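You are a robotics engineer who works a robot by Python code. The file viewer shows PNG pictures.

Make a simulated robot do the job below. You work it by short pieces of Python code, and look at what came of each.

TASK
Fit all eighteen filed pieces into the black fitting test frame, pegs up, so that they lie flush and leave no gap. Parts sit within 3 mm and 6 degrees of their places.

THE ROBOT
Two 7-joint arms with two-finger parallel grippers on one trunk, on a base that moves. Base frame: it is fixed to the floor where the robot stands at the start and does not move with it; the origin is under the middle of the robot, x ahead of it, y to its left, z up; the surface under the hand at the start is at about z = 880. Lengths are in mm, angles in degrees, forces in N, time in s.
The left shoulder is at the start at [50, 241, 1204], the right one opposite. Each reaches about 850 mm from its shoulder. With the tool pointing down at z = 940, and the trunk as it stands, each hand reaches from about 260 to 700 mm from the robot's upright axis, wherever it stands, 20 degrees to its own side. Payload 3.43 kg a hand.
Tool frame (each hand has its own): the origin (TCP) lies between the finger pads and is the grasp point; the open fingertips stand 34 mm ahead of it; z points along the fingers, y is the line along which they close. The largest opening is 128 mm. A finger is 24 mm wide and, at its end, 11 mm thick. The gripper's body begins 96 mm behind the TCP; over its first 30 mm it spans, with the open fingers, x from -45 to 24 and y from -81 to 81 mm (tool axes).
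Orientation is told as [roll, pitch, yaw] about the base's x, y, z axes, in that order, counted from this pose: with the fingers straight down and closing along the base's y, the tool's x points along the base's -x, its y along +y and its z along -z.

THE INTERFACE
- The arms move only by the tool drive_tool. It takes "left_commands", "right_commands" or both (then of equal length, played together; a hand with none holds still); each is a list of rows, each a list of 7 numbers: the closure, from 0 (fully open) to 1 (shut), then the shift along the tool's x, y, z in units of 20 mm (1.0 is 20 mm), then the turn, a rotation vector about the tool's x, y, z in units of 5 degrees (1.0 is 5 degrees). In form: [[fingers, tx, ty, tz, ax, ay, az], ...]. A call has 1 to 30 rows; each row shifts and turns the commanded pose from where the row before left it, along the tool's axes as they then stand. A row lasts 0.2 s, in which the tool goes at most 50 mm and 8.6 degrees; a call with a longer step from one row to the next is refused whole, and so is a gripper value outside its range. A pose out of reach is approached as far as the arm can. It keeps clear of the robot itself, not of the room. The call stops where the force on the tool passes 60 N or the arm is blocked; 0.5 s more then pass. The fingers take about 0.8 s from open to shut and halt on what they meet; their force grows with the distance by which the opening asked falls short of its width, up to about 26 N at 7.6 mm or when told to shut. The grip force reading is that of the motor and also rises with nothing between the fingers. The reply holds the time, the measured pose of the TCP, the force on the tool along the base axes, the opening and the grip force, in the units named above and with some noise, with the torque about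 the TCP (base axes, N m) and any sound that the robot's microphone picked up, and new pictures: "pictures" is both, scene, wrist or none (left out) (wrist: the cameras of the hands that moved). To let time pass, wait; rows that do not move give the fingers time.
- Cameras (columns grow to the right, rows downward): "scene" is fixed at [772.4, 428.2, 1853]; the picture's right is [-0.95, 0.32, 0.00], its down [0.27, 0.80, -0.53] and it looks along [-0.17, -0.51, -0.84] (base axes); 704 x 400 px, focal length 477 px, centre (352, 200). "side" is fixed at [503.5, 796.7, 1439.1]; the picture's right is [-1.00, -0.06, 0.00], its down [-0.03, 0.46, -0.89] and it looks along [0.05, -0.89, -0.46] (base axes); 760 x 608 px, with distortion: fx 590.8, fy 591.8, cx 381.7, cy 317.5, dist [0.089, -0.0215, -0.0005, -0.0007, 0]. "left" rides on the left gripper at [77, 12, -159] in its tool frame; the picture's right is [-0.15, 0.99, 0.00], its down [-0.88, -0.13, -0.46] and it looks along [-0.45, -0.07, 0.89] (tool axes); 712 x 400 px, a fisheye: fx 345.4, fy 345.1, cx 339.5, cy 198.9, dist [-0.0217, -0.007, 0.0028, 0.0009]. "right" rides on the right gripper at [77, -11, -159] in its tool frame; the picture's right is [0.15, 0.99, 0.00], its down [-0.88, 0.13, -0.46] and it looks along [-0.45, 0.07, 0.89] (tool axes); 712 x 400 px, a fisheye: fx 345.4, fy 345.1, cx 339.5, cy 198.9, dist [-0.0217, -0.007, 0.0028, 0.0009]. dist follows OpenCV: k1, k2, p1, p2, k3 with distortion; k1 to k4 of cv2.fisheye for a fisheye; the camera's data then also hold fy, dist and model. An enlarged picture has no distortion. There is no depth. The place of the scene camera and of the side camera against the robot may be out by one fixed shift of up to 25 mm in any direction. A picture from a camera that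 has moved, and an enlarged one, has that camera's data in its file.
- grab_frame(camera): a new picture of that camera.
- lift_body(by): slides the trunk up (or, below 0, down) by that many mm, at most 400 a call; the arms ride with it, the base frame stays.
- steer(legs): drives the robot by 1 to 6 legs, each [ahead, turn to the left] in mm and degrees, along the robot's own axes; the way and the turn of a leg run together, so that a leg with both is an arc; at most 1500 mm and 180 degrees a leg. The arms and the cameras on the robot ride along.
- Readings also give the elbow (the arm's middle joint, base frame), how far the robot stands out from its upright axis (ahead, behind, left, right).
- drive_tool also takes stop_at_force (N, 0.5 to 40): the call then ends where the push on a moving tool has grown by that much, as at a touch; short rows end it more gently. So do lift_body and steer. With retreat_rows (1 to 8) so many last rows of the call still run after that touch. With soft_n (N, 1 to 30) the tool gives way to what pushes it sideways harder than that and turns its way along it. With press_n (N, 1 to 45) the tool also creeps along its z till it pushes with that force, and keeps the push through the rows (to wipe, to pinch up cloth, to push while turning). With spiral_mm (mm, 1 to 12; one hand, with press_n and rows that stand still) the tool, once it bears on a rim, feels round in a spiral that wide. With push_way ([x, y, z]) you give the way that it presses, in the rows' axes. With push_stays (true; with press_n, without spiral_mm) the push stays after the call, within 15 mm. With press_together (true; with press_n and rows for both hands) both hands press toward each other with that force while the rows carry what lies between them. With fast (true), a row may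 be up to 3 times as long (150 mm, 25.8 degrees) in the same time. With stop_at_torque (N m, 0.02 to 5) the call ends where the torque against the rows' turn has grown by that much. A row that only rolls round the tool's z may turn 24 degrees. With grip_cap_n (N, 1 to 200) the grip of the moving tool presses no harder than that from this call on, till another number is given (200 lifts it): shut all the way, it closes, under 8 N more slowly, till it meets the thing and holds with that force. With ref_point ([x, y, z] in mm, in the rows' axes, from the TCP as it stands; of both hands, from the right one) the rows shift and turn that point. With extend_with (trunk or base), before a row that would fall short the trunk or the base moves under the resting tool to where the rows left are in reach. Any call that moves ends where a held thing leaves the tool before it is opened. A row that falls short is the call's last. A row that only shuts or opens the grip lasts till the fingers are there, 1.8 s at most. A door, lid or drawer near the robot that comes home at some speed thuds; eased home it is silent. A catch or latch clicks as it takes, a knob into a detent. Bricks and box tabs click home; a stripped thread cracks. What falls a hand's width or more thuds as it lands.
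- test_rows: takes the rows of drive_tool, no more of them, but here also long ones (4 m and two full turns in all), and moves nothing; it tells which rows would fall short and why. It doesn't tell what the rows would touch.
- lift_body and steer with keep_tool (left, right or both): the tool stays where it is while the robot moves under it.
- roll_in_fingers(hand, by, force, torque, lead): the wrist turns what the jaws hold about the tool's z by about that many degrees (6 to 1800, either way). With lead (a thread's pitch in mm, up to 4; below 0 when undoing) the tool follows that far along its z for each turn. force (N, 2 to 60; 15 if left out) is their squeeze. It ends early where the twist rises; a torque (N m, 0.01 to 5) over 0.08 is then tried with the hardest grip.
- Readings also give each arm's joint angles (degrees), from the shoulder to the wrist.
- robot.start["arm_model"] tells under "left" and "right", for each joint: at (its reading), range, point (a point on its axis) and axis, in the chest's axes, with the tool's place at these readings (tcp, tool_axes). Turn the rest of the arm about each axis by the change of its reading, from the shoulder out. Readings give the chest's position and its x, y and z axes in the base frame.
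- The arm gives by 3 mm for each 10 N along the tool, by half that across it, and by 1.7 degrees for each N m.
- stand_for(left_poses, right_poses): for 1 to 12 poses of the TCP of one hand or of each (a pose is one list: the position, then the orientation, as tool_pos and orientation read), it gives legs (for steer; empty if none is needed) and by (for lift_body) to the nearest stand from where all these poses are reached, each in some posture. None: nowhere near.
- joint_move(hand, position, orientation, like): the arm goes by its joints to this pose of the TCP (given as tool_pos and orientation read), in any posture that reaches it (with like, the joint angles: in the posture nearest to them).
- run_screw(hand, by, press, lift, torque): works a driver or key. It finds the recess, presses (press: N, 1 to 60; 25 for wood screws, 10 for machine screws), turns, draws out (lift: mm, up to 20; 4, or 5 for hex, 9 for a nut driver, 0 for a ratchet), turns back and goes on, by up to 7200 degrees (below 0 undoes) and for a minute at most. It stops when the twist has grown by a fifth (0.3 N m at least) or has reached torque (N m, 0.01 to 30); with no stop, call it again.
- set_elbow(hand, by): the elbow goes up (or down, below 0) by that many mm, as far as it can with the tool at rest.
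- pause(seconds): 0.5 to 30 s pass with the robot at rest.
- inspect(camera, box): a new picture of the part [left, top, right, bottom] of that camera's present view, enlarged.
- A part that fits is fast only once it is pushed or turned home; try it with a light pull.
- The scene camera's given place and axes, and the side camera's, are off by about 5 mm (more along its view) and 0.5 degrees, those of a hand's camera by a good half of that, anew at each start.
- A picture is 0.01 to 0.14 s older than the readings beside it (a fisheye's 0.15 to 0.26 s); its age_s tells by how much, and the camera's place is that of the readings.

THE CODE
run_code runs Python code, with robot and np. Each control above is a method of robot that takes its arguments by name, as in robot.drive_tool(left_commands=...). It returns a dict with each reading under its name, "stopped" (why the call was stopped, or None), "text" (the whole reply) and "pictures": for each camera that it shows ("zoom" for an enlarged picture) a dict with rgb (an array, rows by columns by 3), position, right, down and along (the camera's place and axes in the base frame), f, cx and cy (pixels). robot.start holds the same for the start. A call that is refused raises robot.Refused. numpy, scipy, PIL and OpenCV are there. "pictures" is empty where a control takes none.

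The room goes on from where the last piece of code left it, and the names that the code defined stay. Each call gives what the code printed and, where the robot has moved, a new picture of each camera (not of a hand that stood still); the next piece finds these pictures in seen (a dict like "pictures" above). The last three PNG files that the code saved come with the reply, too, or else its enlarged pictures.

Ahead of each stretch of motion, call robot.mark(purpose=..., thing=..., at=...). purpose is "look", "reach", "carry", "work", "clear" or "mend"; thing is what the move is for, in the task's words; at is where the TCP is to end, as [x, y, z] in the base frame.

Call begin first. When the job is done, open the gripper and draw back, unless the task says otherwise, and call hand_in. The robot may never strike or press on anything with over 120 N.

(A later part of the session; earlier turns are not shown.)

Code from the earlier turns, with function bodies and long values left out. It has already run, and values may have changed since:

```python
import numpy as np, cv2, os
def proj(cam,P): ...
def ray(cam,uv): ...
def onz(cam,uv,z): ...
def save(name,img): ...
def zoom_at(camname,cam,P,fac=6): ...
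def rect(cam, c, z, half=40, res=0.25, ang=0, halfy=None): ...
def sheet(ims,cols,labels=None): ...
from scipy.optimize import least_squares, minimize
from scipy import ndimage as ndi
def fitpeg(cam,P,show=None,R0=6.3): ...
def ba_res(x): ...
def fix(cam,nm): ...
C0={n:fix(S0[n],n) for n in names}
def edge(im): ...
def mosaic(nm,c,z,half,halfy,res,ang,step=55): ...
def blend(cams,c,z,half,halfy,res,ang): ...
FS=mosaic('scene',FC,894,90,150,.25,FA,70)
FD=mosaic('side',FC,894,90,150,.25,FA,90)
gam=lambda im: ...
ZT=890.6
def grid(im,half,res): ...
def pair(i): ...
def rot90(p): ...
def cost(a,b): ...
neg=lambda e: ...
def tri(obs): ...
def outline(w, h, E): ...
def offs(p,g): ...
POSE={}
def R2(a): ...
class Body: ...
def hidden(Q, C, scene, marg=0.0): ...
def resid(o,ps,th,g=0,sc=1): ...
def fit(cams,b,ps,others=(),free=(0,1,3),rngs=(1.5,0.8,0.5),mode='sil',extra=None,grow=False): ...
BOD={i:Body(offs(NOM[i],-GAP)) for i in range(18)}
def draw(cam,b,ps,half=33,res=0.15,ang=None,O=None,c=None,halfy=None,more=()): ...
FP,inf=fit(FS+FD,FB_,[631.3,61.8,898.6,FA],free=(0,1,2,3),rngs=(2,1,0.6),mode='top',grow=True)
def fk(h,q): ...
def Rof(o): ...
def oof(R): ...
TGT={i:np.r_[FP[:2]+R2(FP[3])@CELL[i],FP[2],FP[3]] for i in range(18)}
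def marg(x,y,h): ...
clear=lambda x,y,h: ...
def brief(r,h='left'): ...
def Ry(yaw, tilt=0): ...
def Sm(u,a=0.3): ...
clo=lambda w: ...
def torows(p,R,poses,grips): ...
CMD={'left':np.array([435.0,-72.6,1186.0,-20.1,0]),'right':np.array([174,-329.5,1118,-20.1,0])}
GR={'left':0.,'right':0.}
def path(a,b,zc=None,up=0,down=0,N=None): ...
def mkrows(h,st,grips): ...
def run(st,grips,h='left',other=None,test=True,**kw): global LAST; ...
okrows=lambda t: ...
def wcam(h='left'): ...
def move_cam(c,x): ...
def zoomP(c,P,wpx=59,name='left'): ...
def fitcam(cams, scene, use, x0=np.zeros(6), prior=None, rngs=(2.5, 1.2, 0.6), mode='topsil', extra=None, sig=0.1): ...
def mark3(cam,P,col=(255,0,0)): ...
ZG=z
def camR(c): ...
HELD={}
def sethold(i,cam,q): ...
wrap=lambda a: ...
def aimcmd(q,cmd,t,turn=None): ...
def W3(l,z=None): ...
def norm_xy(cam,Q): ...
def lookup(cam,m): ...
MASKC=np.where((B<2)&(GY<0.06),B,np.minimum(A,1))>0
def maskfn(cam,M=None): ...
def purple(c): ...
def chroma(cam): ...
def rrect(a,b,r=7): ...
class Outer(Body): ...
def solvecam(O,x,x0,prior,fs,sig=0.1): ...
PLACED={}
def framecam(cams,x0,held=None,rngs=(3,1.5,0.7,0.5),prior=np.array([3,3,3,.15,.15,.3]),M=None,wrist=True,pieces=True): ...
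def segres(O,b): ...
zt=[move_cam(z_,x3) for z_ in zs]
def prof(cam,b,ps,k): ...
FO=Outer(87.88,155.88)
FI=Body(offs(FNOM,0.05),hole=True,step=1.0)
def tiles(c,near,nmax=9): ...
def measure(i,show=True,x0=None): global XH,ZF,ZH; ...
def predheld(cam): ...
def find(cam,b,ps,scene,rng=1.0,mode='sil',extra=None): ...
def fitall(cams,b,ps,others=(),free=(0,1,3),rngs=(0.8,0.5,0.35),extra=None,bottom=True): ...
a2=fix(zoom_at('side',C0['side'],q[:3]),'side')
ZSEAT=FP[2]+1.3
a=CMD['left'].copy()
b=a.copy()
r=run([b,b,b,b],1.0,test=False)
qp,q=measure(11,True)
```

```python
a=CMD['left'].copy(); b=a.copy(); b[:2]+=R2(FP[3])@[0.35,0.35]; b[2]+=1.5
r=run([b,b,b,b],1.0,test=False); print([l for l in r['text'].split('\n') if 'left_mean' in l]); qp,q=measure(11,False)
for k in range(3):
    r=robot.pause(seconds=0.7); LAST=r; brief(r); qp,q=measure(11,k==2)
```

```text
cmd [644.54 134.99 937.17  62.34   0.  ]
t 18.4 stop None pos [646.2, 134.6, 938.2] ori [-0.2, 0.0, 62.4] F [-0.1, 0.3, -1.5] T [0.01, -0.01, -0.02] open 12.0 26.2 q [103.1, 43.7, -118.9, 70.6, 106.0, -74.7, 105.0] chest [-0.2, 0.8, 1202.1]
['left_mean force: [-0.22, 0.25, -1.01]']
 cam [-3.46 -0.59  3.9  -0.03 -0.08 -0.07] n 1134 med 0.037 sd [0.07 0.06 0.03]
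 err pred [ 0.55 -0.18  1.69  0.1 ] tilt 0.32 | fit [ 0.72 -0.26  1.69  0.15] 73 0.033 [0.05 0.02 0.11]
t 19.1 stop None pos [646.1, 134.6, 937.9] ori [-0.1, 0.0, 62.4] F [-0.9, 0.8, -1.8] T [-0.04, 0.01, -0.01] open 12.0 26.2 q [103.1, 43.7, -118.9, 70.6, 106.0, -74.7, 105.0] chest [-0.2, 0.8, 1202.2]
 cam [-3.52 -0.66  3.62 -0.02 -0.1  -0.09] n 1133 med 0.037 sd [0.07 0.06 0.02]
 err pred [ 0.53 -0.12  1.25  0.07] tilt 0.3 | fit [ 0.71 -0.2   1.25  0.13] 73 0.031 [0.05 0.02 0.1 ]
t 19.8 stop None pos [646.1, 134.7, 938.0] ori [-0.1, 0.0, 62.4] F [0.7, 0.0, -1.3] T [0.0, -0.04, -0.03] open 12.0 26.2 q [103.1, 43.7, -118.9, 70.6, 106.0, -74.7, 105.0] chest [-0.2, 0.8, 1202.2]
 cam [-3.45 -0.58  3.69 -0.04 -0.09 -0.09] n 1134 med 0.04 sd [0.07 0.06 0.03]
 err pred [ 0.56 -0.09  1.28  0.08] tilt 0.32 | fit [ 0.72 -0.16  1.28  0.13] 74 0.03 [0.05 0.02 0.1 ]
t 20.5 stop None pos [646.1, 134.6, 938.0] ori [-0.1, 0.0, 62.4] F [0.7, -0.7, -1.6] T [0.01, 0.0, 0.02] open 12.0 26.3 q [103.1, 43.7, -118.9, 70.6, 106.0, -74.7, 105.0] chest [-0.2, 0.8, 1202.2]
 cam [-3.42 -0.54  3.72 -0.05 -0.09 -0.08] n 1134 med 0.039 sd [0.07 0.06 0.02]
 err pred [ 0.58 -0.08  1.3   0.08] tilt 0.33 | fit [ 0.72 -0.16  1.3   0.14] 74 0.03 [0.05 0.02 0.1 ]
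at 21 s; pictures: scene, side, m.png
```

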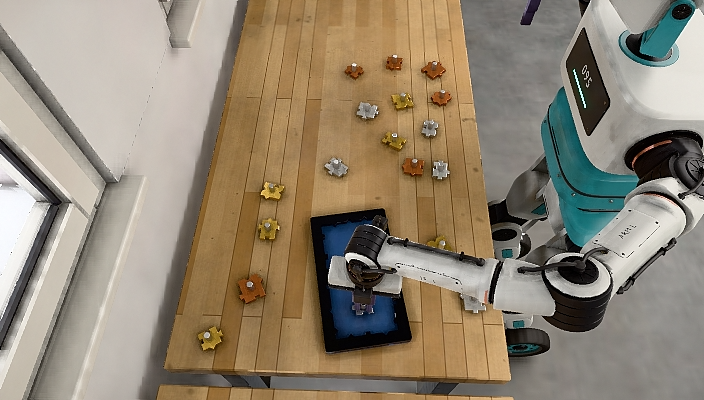

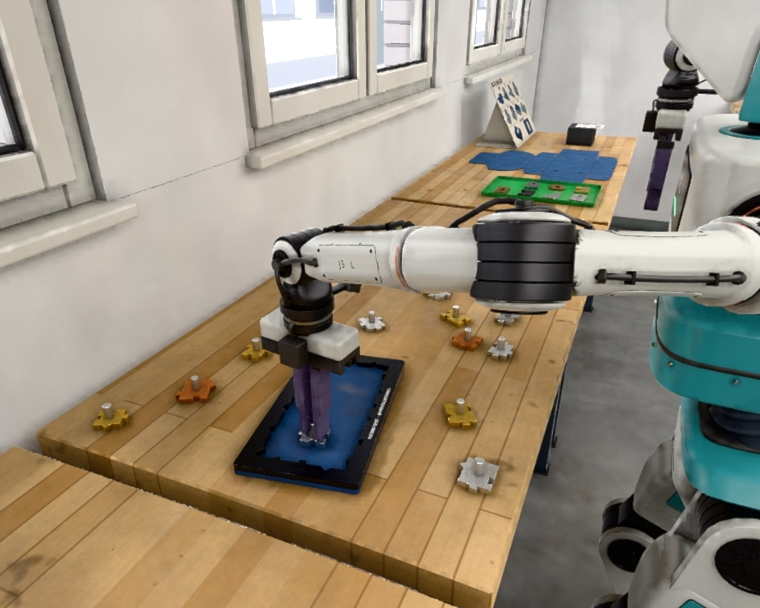

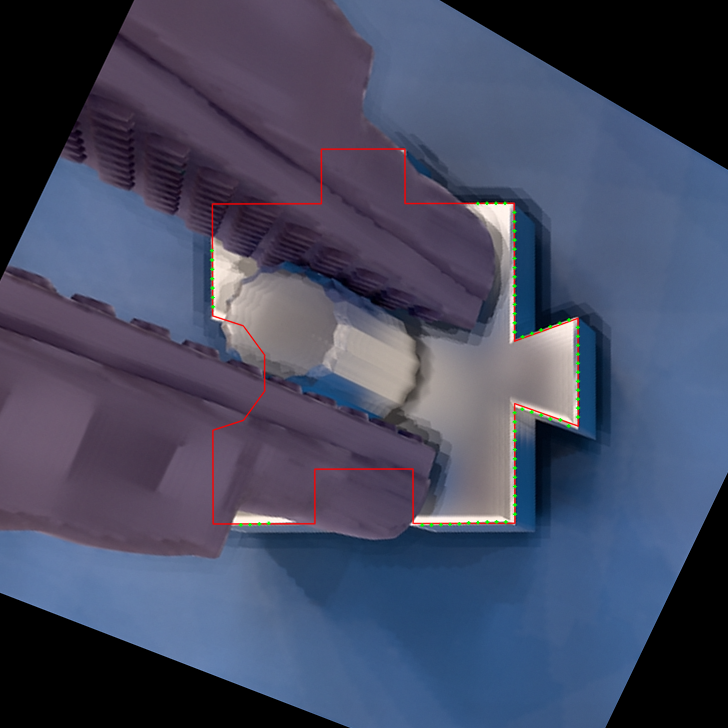

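```python
a=CMD['left'].copy(); b=a.copy(); b[:2]+=R2(FP[3])@[-0.6,0.12]; b[3]-=0.1
dz=lambda s,d:s+np.array([0,0,d,0,0])
r=run([b,dz(b,-0.3),dz(b,-0.9),dz(b,-1.4),dz(b,-1.6),dz(b,-1.6),dz(b,-1.6),dz(b,-1.6)],1.0,test=False); print([l for l in r['text'].split('\n') if 'left_mean' in l]); qp,q=measure(11)
```

```text
cmd [643.97 135.21 935.57  62.24   0.  ]
t 22.2 stop None pos [642.8, 134.6, 935.3] ori [-0.1, 0.0, 62.4] F [-0.1, -0.5, 0.2] T [0.05, 0.02, 0.0] open 12.0 26.3 q [103.0, 43.8, -118.9, 70.9, 105.9, -74.6, 105.2] chest [-0.4, 0.8, 1202.2]
['left_mean force: [-0.04, 0.08, 1.51]']
 cam [-4.12 -1.57  3.44 -0.07 -0.07  0.02] n 1125 med 0.041 sd [0.07 0.06 0.03]
 err pred [-0.38  0.02  0.06  0.08] tilt 0.24 | fit [-0.23 -0.06  0.06  0.17] 74 0.033 [0.05 0.02 0.11]
at 22 s; pictures: scene, side, m.png
```

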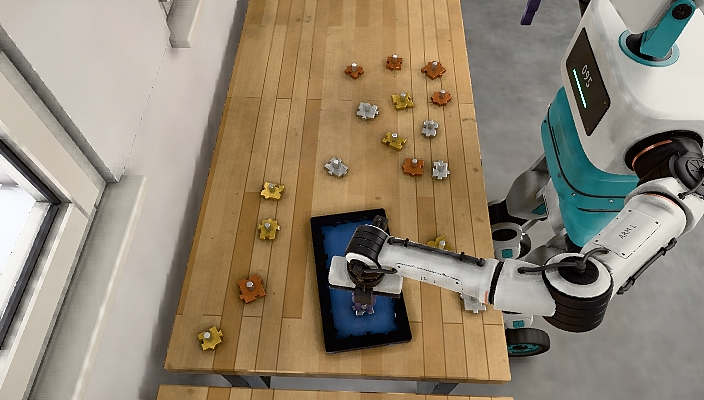

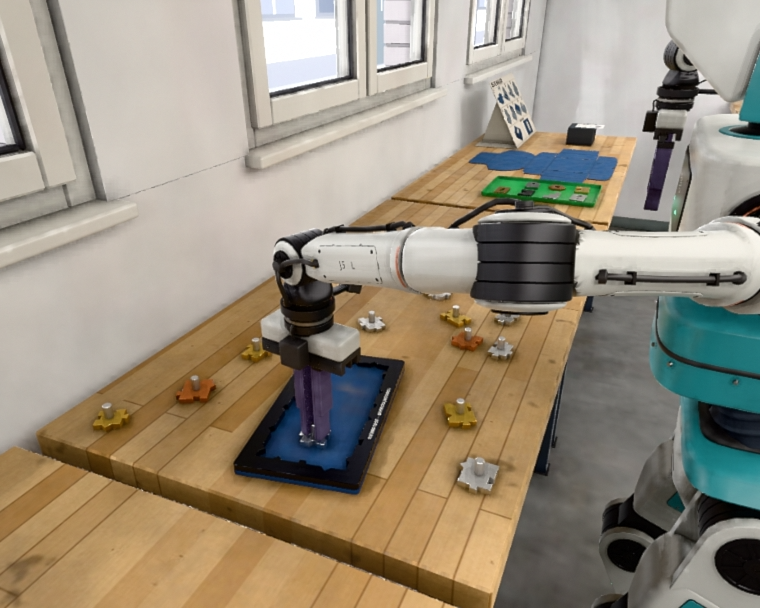

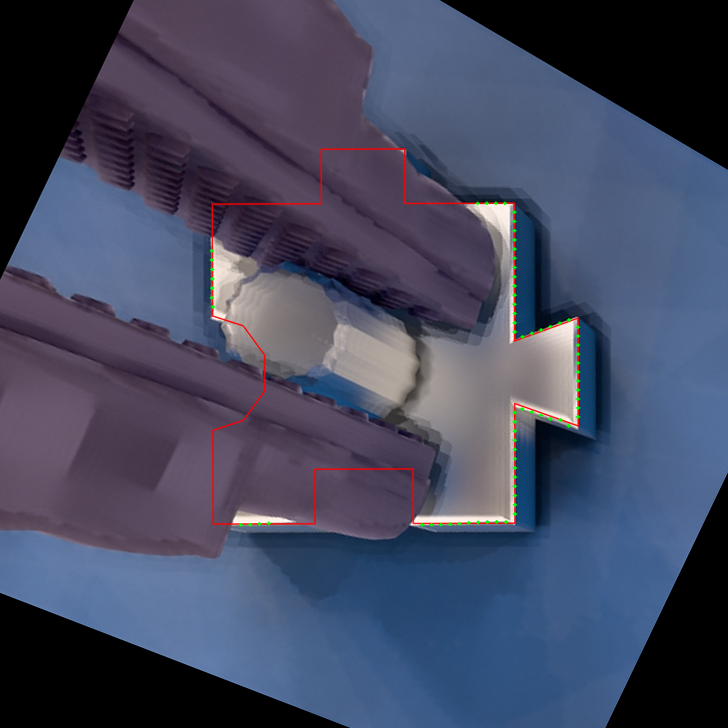

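```python
a=CMD['left'].copy(); b=a.copy(); b[:2]+=R2(FP[3])@[0.5,0.0]
r=run([b]*5,1.0,test=False); print([l for l in r['text'].split('\n') if 'left_mean' in l]); qp,q=measure(11)
```

```text
cmd [644.46 135.12 935.57  62.24   0.  ]
t 23.3 stop None pos [645.5, 135.0, 935.5] ori [-0.1, 0.0, 62.4] F [-1.8, 0.0, 0.5] T [0.06, 0.01, 0.01] open 12.0 26.4 q [102.9, 43.6, -118.9, 70.6, 105.9, -74.6, 105.1] chest [-0.3, 0.8, 1202.1]
['left_mean force: [-0.18, 0.31, 0.11]']
 cam [-4.37 -1.5   2.95 -0.02 -0.04 -0.1 ] n 1129 med 0.037 sd [0.07 0.06 0.03]
 err pred [0.47 0.01 0.11 0.08] tilt 0.27 | fit [ 0.63 -0.07  0.11  0.18] 73 0.032 [0.05 0.02 0.11]
at 23 s; pictures: scene, side, m.png
```

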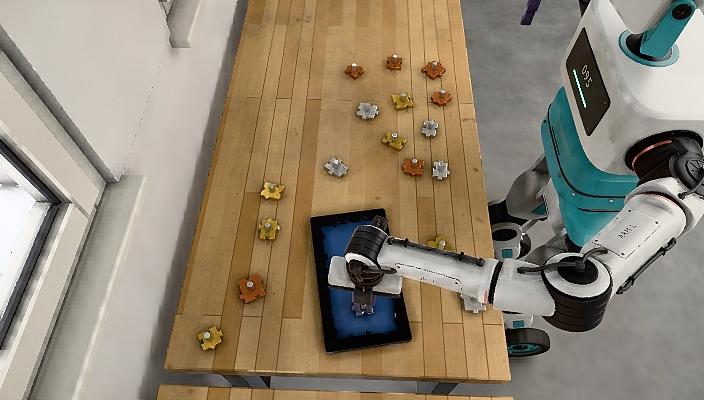

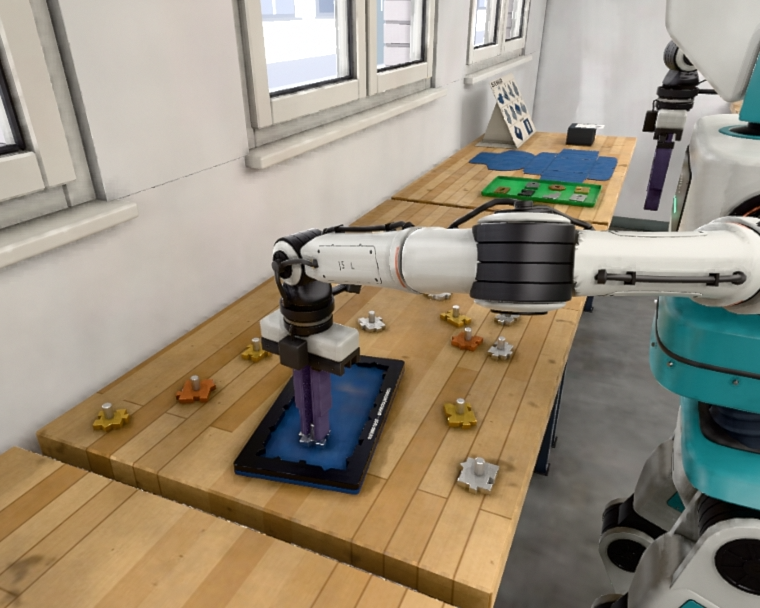

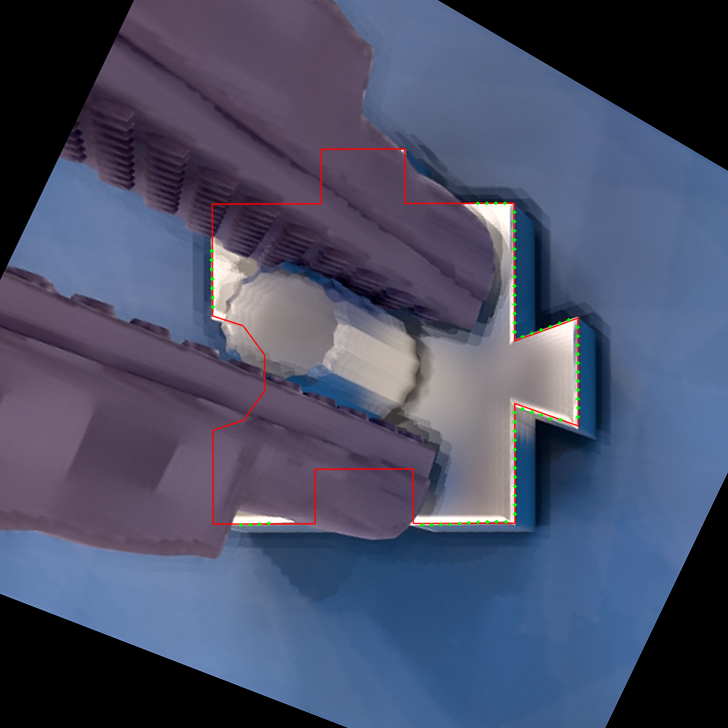

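```python
a=CMD['left'].copy(); b=a.copy(); b[:2]+=R2(FP[3])@[-0.22,0.0]
r=run([b]*5,1.0,test=False); print([l for l in r['text'].split('\n') if 'left_mean' in l]); qp,q=measure(11)
```

```text
cmd [644.25 135.16 935.57  62.24   0.  ]
t 24.4 stop None pos [645.6, 135.0, 935.5] ori [-0.1, 0.0, 62.4] F [-0.8, 0.3, 0.1] T [0.04, 0.02, -0.03] open 12.0 25.8 q [102.9, 43.6, -118.9, 70.6, 105.9, -74.6, 105.1] chest [-0.3, 0.8, 1202.2]
['left_mean force: [-0.47, 0.45, 0.04]']
 cam [-4.52 -1.28  2.94 -0.06 -0.07 -0.11] n 1126 med 0.043 sd [0.07 0.06 0.03]
 err pred [ 0.53 -0.03  0.08  0.07] tilt 0.3 | fit [ 0.68 -0.11  0.08  0.17] 74 0.034 [0.05 0.02 0.1 ]
at 24 s; pictures: scene, side, m.png
```

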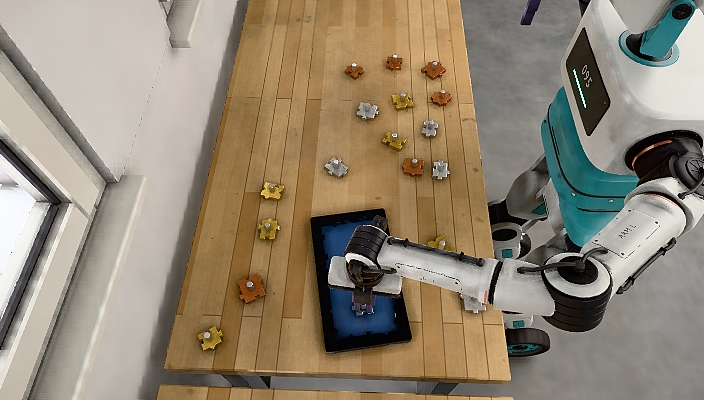

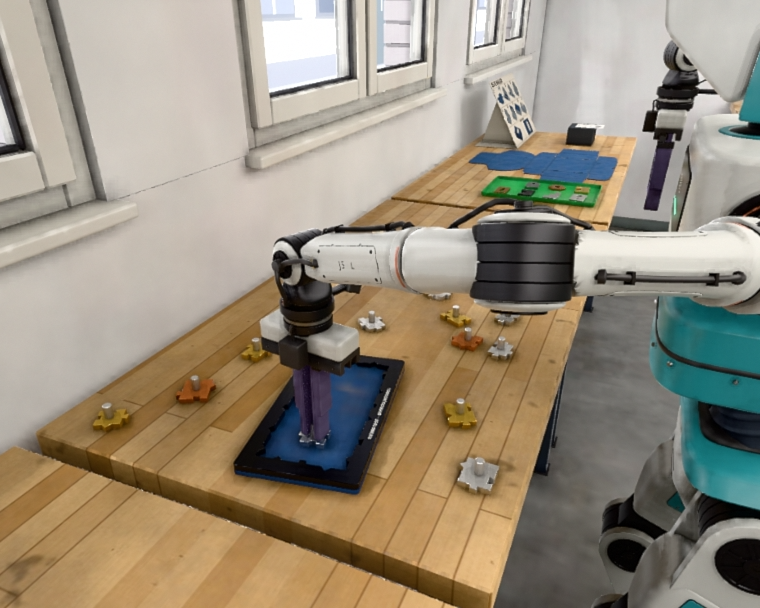

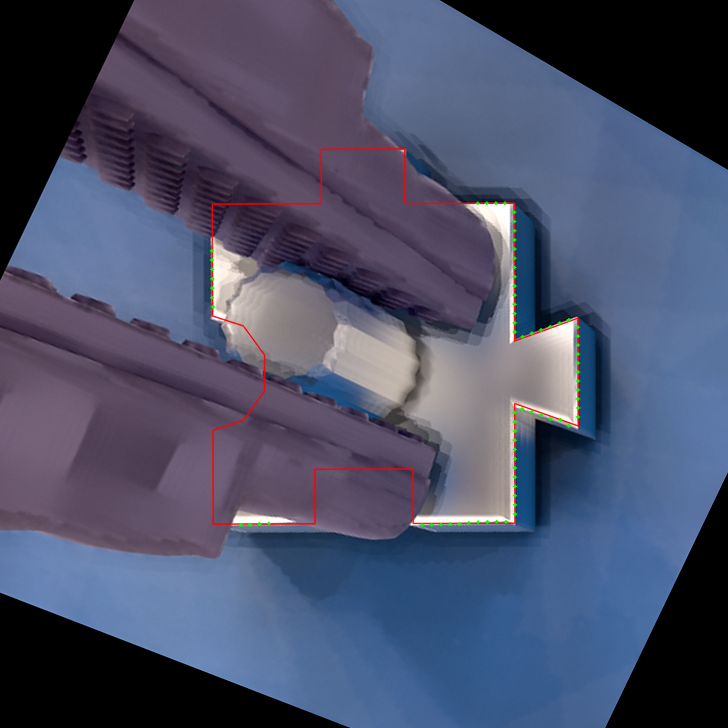

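```python
a=CMD['left'].copy(); b=a.copy(); b[:2]+=R2(FP[3])@[-0.14,0.0]
r=run([b]*5,1.0,test=False); print([l for l in r['text'].split('\n') if 'left_mean' in l]); qp,q=measure(11)
```

```text
cmd [644.11 135.19 935.57  62.24   0.  ]
t 25.5 stop None pos [645.6, 134.9, 935.6] ori [-0.1, 0.0, 62.4] F [0.0, 0.5, -0.4] T [-0.01, 0.01, 0.0] open 12.0 25.6 q [102.9, 43.6, -118.9, 70.6, 106.0, -74.6, 105.0] chest [-0.3, 0.8, 1202.2]
['left_mean force: [-0.74, 0.26, 0.09]']
 cam [-4.56 -1.25  2.93 -0.06 -0.08 -0.11] n 1124 med 0.041 sd [0.07 0.06 0.03]
 err pred [ 0.54 -0.03  0.06  0.07] tilt 0.3 | fit [ 0.7  -0.11  0.06  0.21] 73 0.035 [0.05 0.02 0.11]
at 26 s; pictures: scene, side, m.png
```

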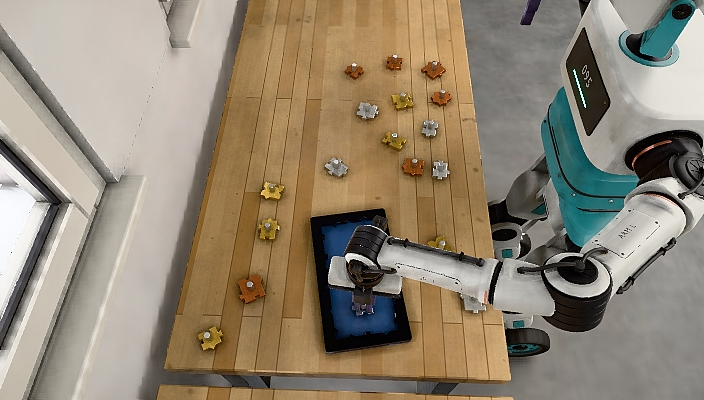

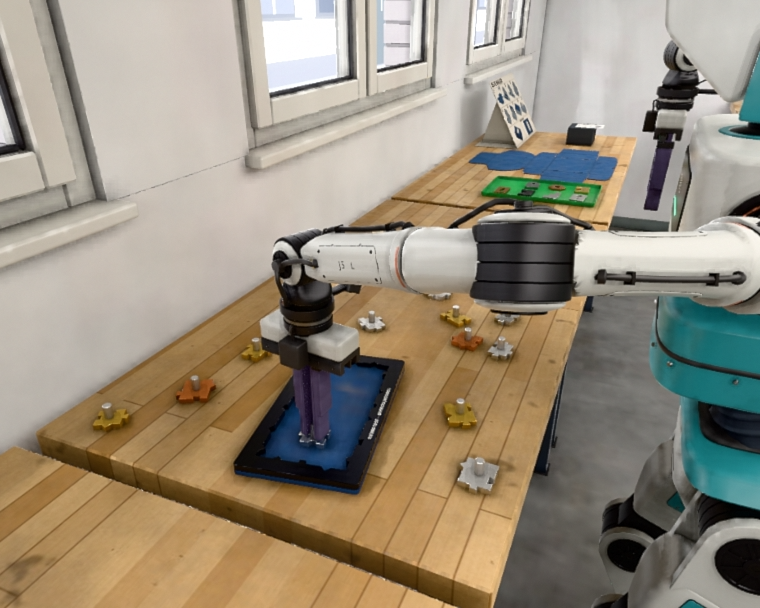

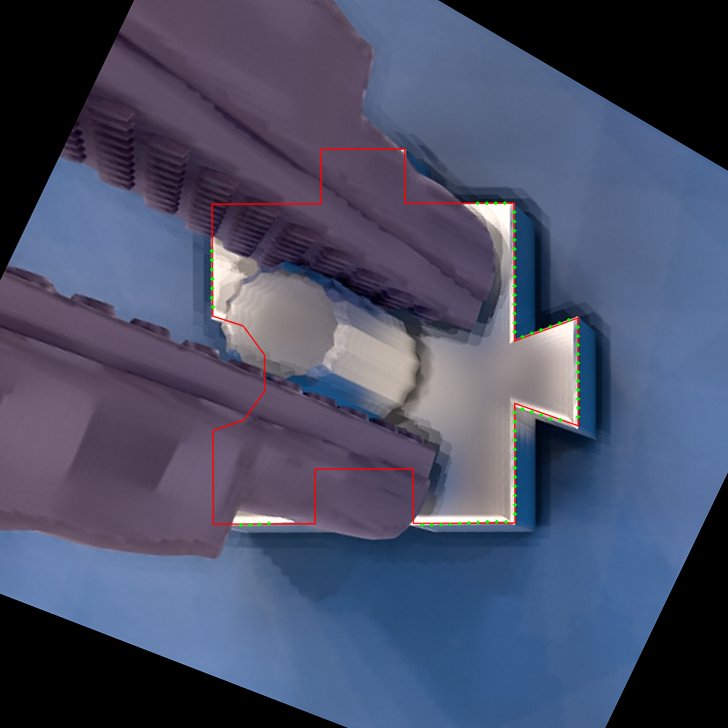

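```python
a=CMD['left'].copy(); b1=a.copy(); b1[:2]+=R2(FP[3])@[-0.9,0.0]; b=a.copy(); b[:2]+=R2(FP[3])@[-0.2,0.0]
r=run([b1,b1,b1]+[b]*5,1.0,test=False); print([l for l in r['text'].split('\n') if 'left_mean' in l]); qp,q=measure(11)
```

```text
cmd [643.91 135.22 935.57  62.24   0.  ]
t 27.2 stop None pos [645.0, 134.6, 935.7] ori [-0.1, 0.0, 62.4] F [0.7, -0.2, -0.4] T [-0.01, 0.0, 0.03] open 12.0 25.9 q [103.0, 43.9, -118.9, 70.9, 105.9, -74.6, 105.2] chest [-0.3, 0.7, 1202.2]
['left_mean force: [0.12, -0.31, 0.02]']
 cam [-4.45  0.5   2.34 -0.04 -0.1  -0.06] n 1128 med 0.039 sd [0.07 0.06 0.03]
 err pred [-0.41  0.07  0.1   0.06] tilt 0.3 | fit [-0.27 -0.05  0.1   0.24] 74 0.037 [0.04 0.02 0.11]
at 27 s; pictures: scene, side, m.png
```

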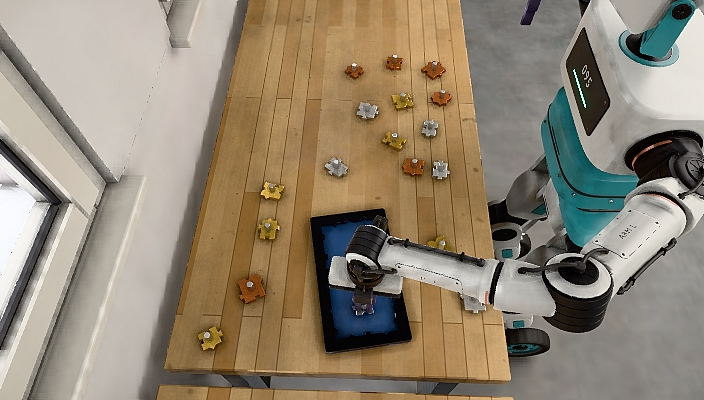

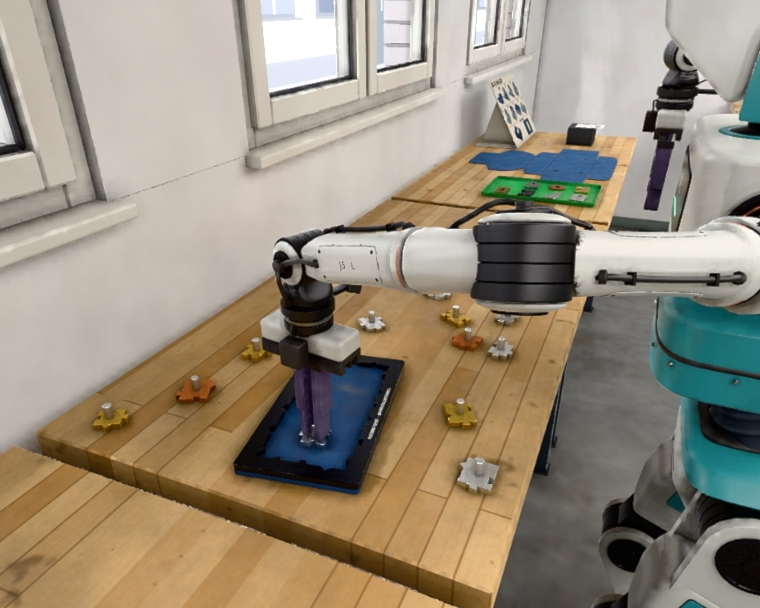

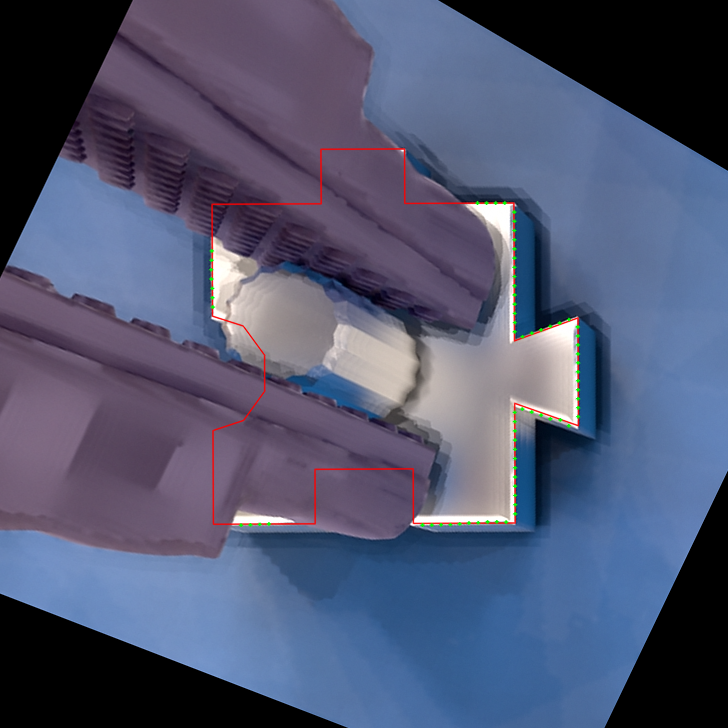

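```python
qq,inf=fitall([ZG],BOD[11],HELD['q'],extra=maskfn,free=(0,1,2,3)); print('self scale',qq.round(2),inf['sd'].round(2))
def release(i,pose):
    a=CMD['left'].copy(); robot.mark(purpose='clear',thing='filed piece %d in the frame'%i,at=[float(a[0]),float(a[1]),float(a[2]+32)])
    PLACED[i]=np.array([pose[0],pose[1],ZSEAT,pose[3]]); HELD.clear()
    return run([a,dz(a,4),dz(a,17),dz(a,32)],clo(20),test=False)
XW=np.zeros(2)
def reach(i,yaw,tilt=0,zc=None,off=(0,0)):
    p=POSE[i]; g=grasppose(p,yaw,tilt); g[:2]+=off
    robot.mark(purpose='reach',thing='filed piece %d (its peg)'%i,at=[float(v) for v in g[:3]])
    b=dz(g,29); st=path(CMD['left'],b,zc=max(CMD['left'][2],975) if zc is None else zc,up=0,down=0); st=np.vstack([st,b,b])[:30]
    return run(st,np.linspace(GR['left'],clo(30),len(st)))
def grasppose(p,yaw,tilt=0):
    # the finger ends' middle is put on the peg's axis, their lower corner 3.5 mm over the piece
    t=np.radians(tilt); tip=np.array([p[0],p[1],ZT+3.4+12*abs(np.sin(t))]); R=Ry(yaw,tilt)
    tip[:2]+=R[:2,2]*8
    return np.r_[tip-34*R[:,2],yaw,tilt]
MOPEN=None
def tablecam(c,skip,x0,M,rngs=(4,2,0.8,0.5)):
    ids=[]
    for j in range(18):
        if j in PLACED or j in skip: continue
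        u,v=proj(move_cam(c,x0),POSE[j][:3])
        if 25<u<690 and 15<v<280 and np.linalg.norm(POSE[j][:2]-c['position'][:2])<330 and not maskfn(c,M)(POSE[j][None,:3],c['position'])[0]: ids.append(j)
    ids=sorted(ids,key=lambda j:np.linalg.norm(POSE[j][:2]-c['position'][:2]))[:5]
    return ids,[zoomP(c,POSE[j][:3],48) for j in ids]
r=release(11,(qp+q)/2)
r=reach(13,62)
c=wcam(); z=zoomP(c,POSE[13][:3],60); save('a.png',draw(z,BOD[13],POSE[13],40,0.12,ang=62))
a1=fix(zoom_at('scene',C0['scene'],TGT[11][:3]),'scene'); p1,inf=fitall([a1],BOD[11],PLACED[11],bottom=False); print('scene',R2(-FP[3])@(p1[:2]-TGT[11][:2]),p1[3]-FP[3])
```

```text
self scale [392.43 -92.8  891.02 -92.83] [0.06 0.03 0.22 0.08]
cmd [643.91 135.22 967.57  62.24   0.  ]
t 29.0 stop None pos [643.6, 134.3, 967.8] ori [-0.2, 0.0, 62.0] F [-1.2, 0.7, -0.2] T [-0.07, 0.01, 0.01] open 20.1 0.1 q [106.6, 44.1, -119.0, 71.4, 107.2, -77.7, 104.6] chest [-0.5, 0.7, 1202.6]
cmd [414.6  189.95 957.    62.     0.  ]
t 31.4 stop None pos [416.5, 188.7, 956.5] ori [-0.1, -0.1, 62.0] F [-0.2, -0.3, 0.4] T [0.02, 0.02, 0.03] open 29.8 0.0 q [121.2, 78.3, -125.6, 131.7, 91.2, -82.3, 133.6] chest [0.0, 0.0, 1200.9]
scene [-0.15697044  0.76936503] -0.15889733301987796
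at 31 s; pictures: scene, left, side, a.png
```

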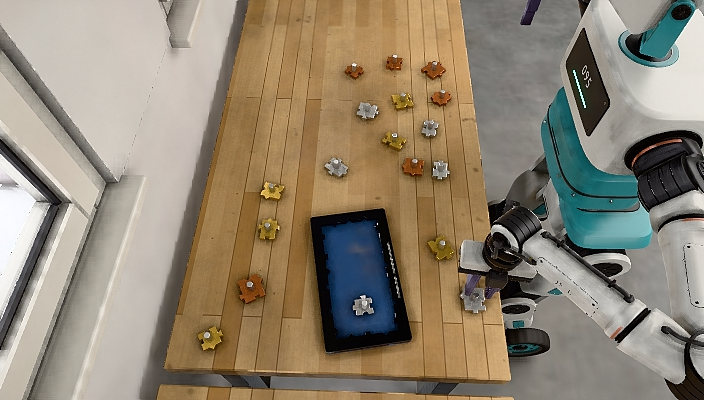

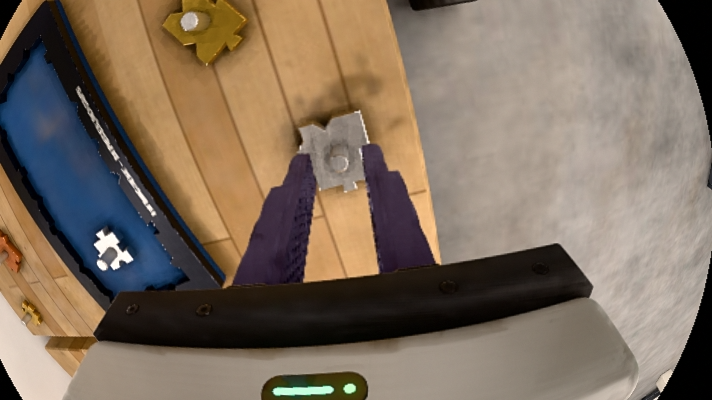

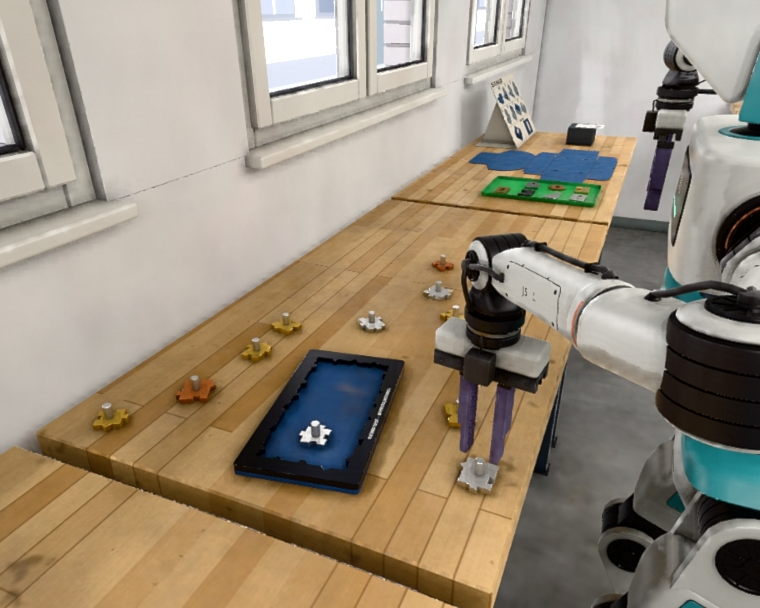

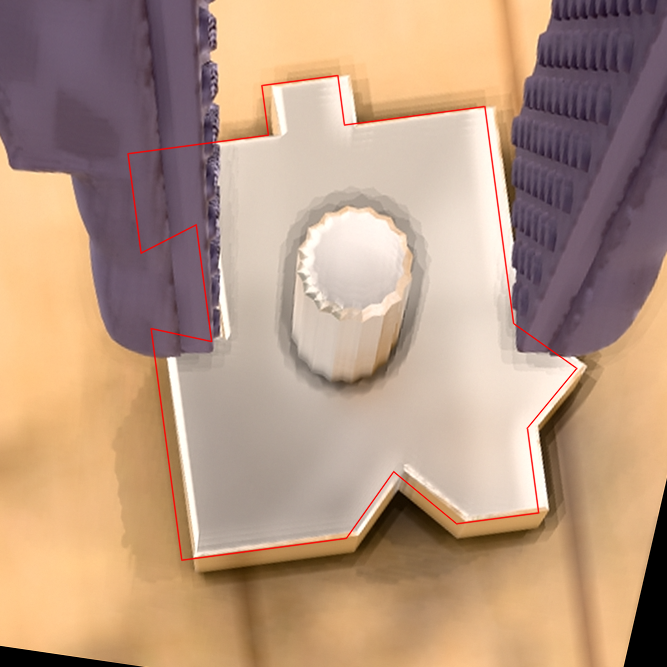

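```python
def fixedframe(cams,ps,free=(0,1,2,3),rngs=(1.2,0.7,0.5),use=('o','i')):
    ps=np.array(ps,float); free=list(free); ch=[chroma(c) for c in cams]; sc=[(BOD[j],p) for j,p in PLACED.items()]
    for rng in rngs:
        O=[]
        for c,c2 in zip(cams,ch):
            for cc,b,mode,k in((c,FO,'topsil','o'),(c2,FI,'top','i')):
                if k not in use: continue
                o=find(cc,b,ps,sc+([(FI,ps)] if b is FI else []),rng,mode)
                if o is not None and len(o['P']): o['b']=b; O.append(o)
        def f(x):
            p=ps.copy();p[free]=x; return np.concatenate([resid(o,p,0)*o['w'] for o in O])
        s=least_squares(f,ps[free],loss='cauchy',f_scale=max(0.08,rng*0.15)); ps[free]=s.x
    for o in O:o['ps']=ps
    return ps,dict(O=O,n=len(s.fun),med=float(np.median(np.abs(s.fun))))
for nm,cs in(('both',FS+FD),('scene',FS),('side',FD)):
    p,inf=fixedframe(cs,FP,free=(0,1,2,3) if nm=='both' else (0,1,3)); print(nm,p.round(2),inf['n'],round(inf['med'],3),segres(inf['O'],FO))
    sr=segres(inf['O'],FI); print('  left',[sr.get(k) for k in(64,66,70,73)],'right',[sr.get(k) for k in(27,30,33,36)],'near',[sr.get(k) for k in(0,6,10,13,19,22)],'far',[sr.get(k) for k in(37,43,47,50,56,59)])
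a2=fix(zoom_at('side',C0['side'],TGT[11][:3]),'side')
p1,inf=fitall([a1,a2],BOD[11],PLACED[11],bottom=False,free=(0,1,2,3),rngs=(1.5,.8,.5)); print('piece',p1.round(2),inf['n'],inf['med'],'wrist',PLACED[11].round(2))
save('a.png',np.hstack([draw(c_,BOD[11],p1,30,0.1,O=inf['O']) for c_ in(a1,a2)]))
zz=fix(zoom_at('side',C0['side'],W3((0,125))),'side'); zz['rgb']=gam(zz['rgb']).astype(np.uint8); save('b.png',zz['rgb'])
```

```text
both [631.05  61.33 897.52 -10.29] 9560 0.175 {0: -0.16, 4: -0.0, 6: 0.28}
  left [-0.41, 0.07, 0.05, 0.08] right [0.41, 0.41, 0.43, 0.37] near [-0.05, 0.02, 0.11, 0.06, 0.04, -0.11] far [0.04, -0.01, 0.01, 0.01, -0.01, -0.02]
scene [631.26  62.22 898.33 -10.32] 6098 0.175 {0: 0.29, 4: -0.09, 6: -0.35}
  left [-0.07, 0.69, 0.69, 0.7] right [-0.02, 0.04, 0.1, -0.01] near [-0.3, -0.2, -0.17, -0.15, -0.23, -0.14] far [0.05, -0.03, 0.04, 0.08, 0.05, 0.08]
side [630.78  62.39 898.33 -10.32] 3024 0.171 {0: -0.24, 6: 0.01}
  left [0.5, None, None, None] right [0.49, 0.32, 0.27, 0.57] near [0.35, 0.18, 0.28, 0.42, 0.46, 0.54] far [-0.02, -0.02, -0.01, 0.01, 0.02, 0.02]
piece [641.77 133.94 898.7  -10.45] 301 0.13500961699176628 wrist [641.5  133.53 899.63 -10.13]
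at 31 s; pictures: a.png, b.png
```

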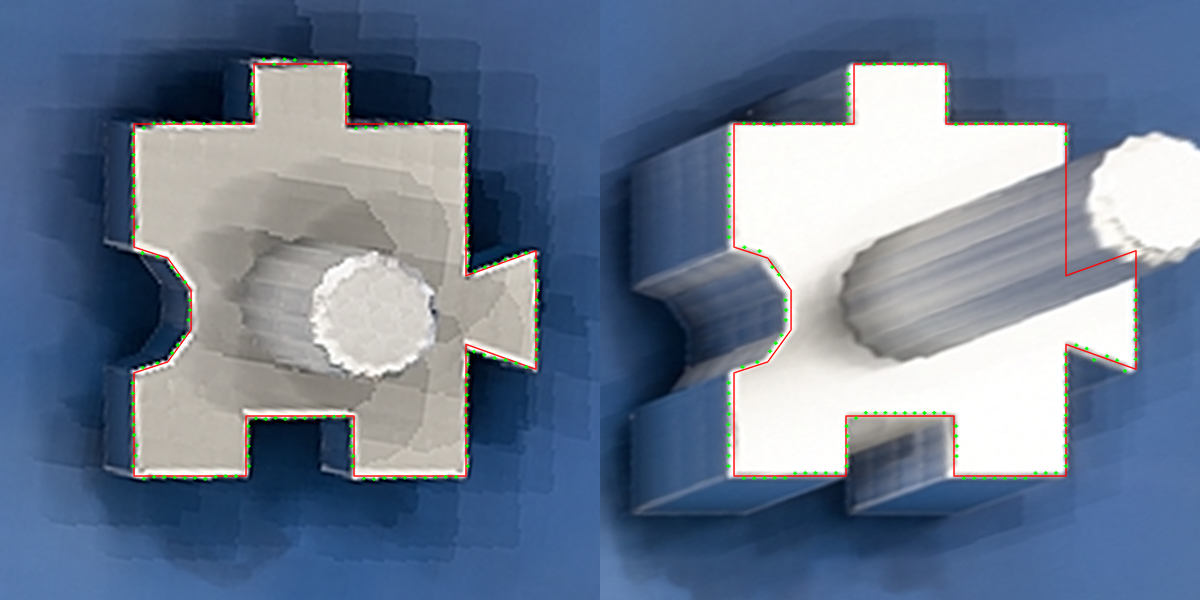

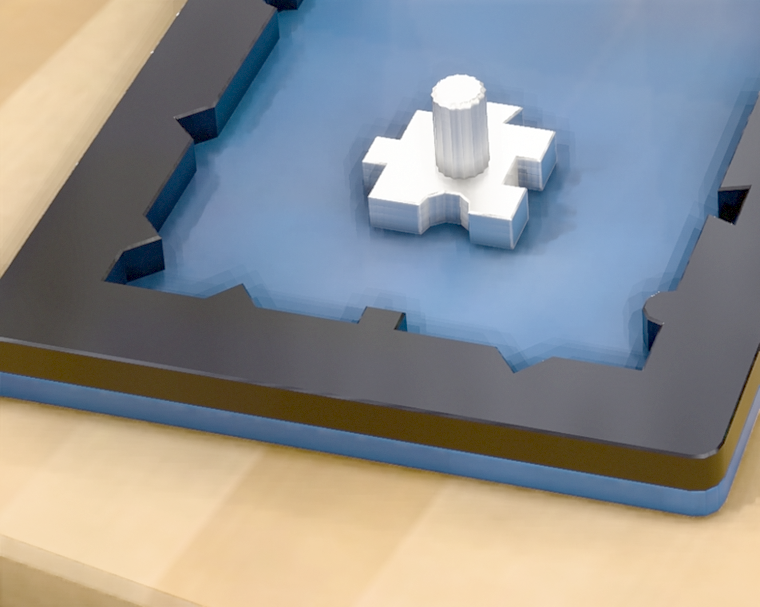

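```python
mo=np.zeros((400,712),np.uint8)
cv2.fillPoly(mo,[np.array([(291,151),(313,149),(320,190),(306,286),(228,290),(266,185),(281,180)]),np.array([(359,141),(385,141),(389,166),(403,168),(440,268),(374,278)]),np.array([(0,400),(0,345),(88,330),(116,286),(330,274),(545,240),(578,233),(596,255),(712,330),(712,400)])],1)
MOPEN=lookup(c,mo)>0
zf=[zoomP(c,W3(l),45) for l in((-70,-100),(-70,-40),(-70,20),(-70,80),(-50,130),(50,110),(60,30),(60,-50),(0,73))]
print([int(z_['f']) for z_ in zf])
x,inf=framecam(zf,np.zeros(6),M=MOPEN,pieces=False); print(x.round(2),inf['n'],inf['med'],inf['sd'].round(2),segres(inf['O'],FO),segres(inf['O'],FI))
z=move_cam(zf[-1],x)
for zz in(898.6,899.1,899.63):
    p=PLACED[11].copy(); p[:2]=onz(z,proj(z,p[:3]),zz)[:2]; p[2]=zz
    p1,i2=fitall([z],BOD[11],p,bottom=False,rngs=(1.5,.8,.5)); print(zz,(R2(-FP[3])@(p1[:2]-TGT[11][:2])).round(2),round(p1[3]-FP[3],2),i2['n'],round(i2['med'],3))
save('a.png',draw(z,BOD[11],p1,30,0.1,O=i2['O']))
```

```text
[398, 1122, 1585, 1877, 1872, 1296, 1053, 972, 1437]
[-3.68  0.16  3.16 -0.06 -0.11 -0.06] 1602 0.04553017095893366 [0.02 0.06 0.04 0.01 0.   0.01] {0: 0.43, 6: -0.03} {0: 0.08, 1: -0.18, 2: -0.03, 3: -0.02, 4: -0.3, 6: 0.01, 7: -0.05, 8: 0.05, 10: 0.0, 11: -0.24, 12: -0.29, 13: 0.0, 14: -0.4, 15: -0.01, 16: 0.01, 17: -0.27, 18: -0.13, 19: 0.02, 20: 0.0, 21: -0.12, 22: 0.01, 23: -0.08, 24: -0.04, 25: -0.22, 26: 0.26, 27: -0.06, 28: 0.4, 29: -0.0, 30: -0.03, 31: 0.34, 32: 0.05, 33: -0.02, 34: 0.05, 41: -0.02, 42: 0.03, 43: 0.01, 44: -0.05, 45: 0.01, 46: 0.24, 47: 0.02, 48: -0.01, 49: -0.01, 50: -0.0, 51: -0.09, 52: -0.02, 53: 0.03, 54: 0.02, 55: 0.03, 56: 0.03, 57: 0.1, 58: 0.07, 59: 0.04, 60: 0.03, 73: -0.04}
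898.6 [0.02 0.57] -0.24 133 0.109
899.1 [-0.8   0.25] 0.44 138 0.134
899.63 [-1.46  0.13] 0.36 142 0.142
at 31 s; pictures: a.png
```

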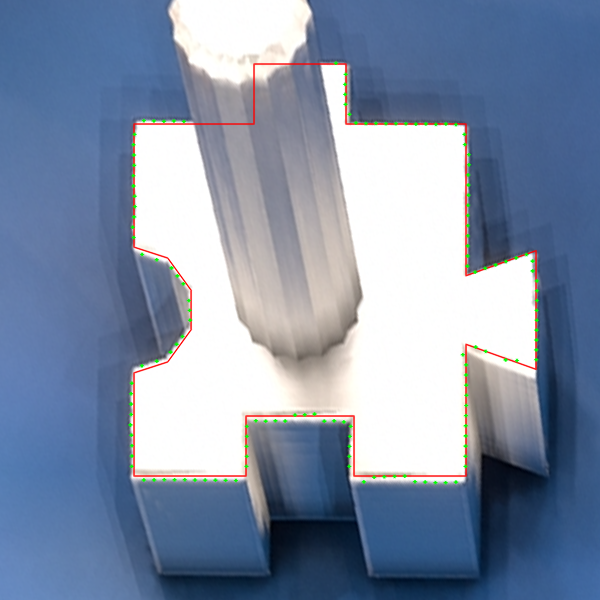

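```python
zfh,xx,_=ZF; cams=[move_cam(z_,xx) for z_ in zfh]
def wallprof(cams,k,lev=np.arange(-2,14,0.05)):
    a,e=FI.poly[k],FI.poly[(k+1)%len(FI.poly)]; L=a+(e-a)*np.linspace(.25,.75,30)[:,None]; Wp=L@R2(FP[3]).T+FP[:2]
    G=np.concatenate([np.broadcast_to(Wp[None],(len(lev),30,2)),np.broadcast_to((FP[2]-lev)[:,None,None],(len(lev),30,1))],-1)
    best=max(cams,key=lambda c:-np.abs(proj(c,G[len(lev)//2,15])-356).max()); uv=proj(best,G).astype(np.float32)
    return gam(cv2.remap(best['rgb'].astype(np.float32),uv[...,0],uv[...,1],cv2.INTER_CUBIC))
lev=np.arange(-4,14,0.05); ims=[]
for k in(73,70,56,59,50,47,43):
    im=wallprof(cams,k,lev); g=np.linalg.norm(ndi.gaussian_filter1d(im.mean(1),3,axis=0,order=1),axis=1)
    pk=[j for j in range(1,len(g)-1) if g[j]>g[j-1] and g[j]>=g[j+1]]; pk=sorted(sorted(pk,key=lambda j:-g[j])[:4]); print(k,[(round(lev[j],2),round(float(g[j]),1)) for j in pk])
    im=cv2.resize(im,(150,720)); im[160,:20]=255; im[560,:20]=255; ims.append(im)
save('a.png',np.hstack(ims))
# own scale of pieces seen close, with the edge bias free
def selfz(cam,i,ps,M):
    b=BOD[i]; ps=np.array(ps,float)
    for rng in(1.5,.7,.4):
        o=find(cam,b,ps,[(b,ps)],rng,'top',maskfn(cam,M))
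        s=least_squares(lambda y:resid(o,y[:4],0,y[4])*o['w'],np.r_[ps,0],loss='cauchy',f_scale=.08); ps=s.x[:4]
    return s.x.round(2),np.sqrt(np.diag(np.linalg.pinv(s.jac.T@s.jac)))[2].round(2)*.1
for i,cam in zip([9,8,12],zt): print(i,selfz(cam,i,POSE[i],MASKC))
z13=move_cam(zoomP(c,POSE[13][:3],55),x); z12=move_cam(zoomP(c,POSE[12][:3],50),x)
for i,cam in((13,z13),(12,z12)):
    p,inf=fitall([cam],BOD[i],POSE[i],rngs=(3,1.5,.7,.4),extra=lambda c_:maskfn(c_,MOPEN)); print(i,(p-POSE[i]).round(2),inf['n'],round(inf['med'],3),selfz(cam,i,p,MOPEN))
```

```text
73 [(np.float64(-0.05), 11.5), (np.float64(9.15), 7.8), (np.float64(10.25), 2.4), (np.float64(11.65), 1.5)]
70 [(np.float64(-1.6), 3.4), (np.float64(-0.1), 1.6), (np.float64(9.2), 4.4), (np.float64(10.3), 1.3)]
56 [(np.float64(-1.95), 9.0), (np.float64(-0.2), 7.7), (np.float64(9.1), 7.5), (np.float64(9.7), 1.6)]
59 [(np.float64(-2.05), 3.1), (np.float64(-0.15), 17.0), (np.float64(0.4), 2.2), (np.float64(9.05), 8.0)]
50 [(np.float64(-1.95), 6.9), (np.float64(-0.15), 8.4), (np.float64(9.15), 7.6), (np.float64(9.7), 1.3)]
47 [(np.float64(-1.9), 8.8), (np.float64(-0.25), 2.9), (np.float64(9.15), 7.4), (np.float64(9.7), 1.5)]
43 [(np.float64(-1.85), 2.7), (np.float64(-0.05), 2.4), (np.float64(9.15), 8.2), (np.float64(9.8), 1.8)]
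9 (array([ 3.4502e+02, -1.3904e+02,  8.8941e+02, -1.1722e+02,  1.6000e-01]), np.float64(0.248))
8 (array([ 4.0279e+02, -1.7005e+02,  8.8969e+02, -2.9919e+02, -1.0000e-01]), np.float64(0.328))
12 (array([ 4.3204e+02,  5.7950e+01,  8.8932e+02, -8.2030e+01,  1.4000e-01]), np.float64(0.215))
13 [-1.13  0.12  0.   -0.05] 157 0.085 (array([ 4.1347e+02,  1.9023e+02,  8.9047e+02, -2.0050e+02,  1.8000e-01]), np.float64(0.664))
12 [-1.19 -0.37  0.    0.34] 237 0.107 (array([ 4.3020e+02,  5.6760e+01,  8.9053e+02, -8.2030e+01,  1.4000e-01]), np.float64(0.29500000000000004))
at 31 s; pictures: a.png
```

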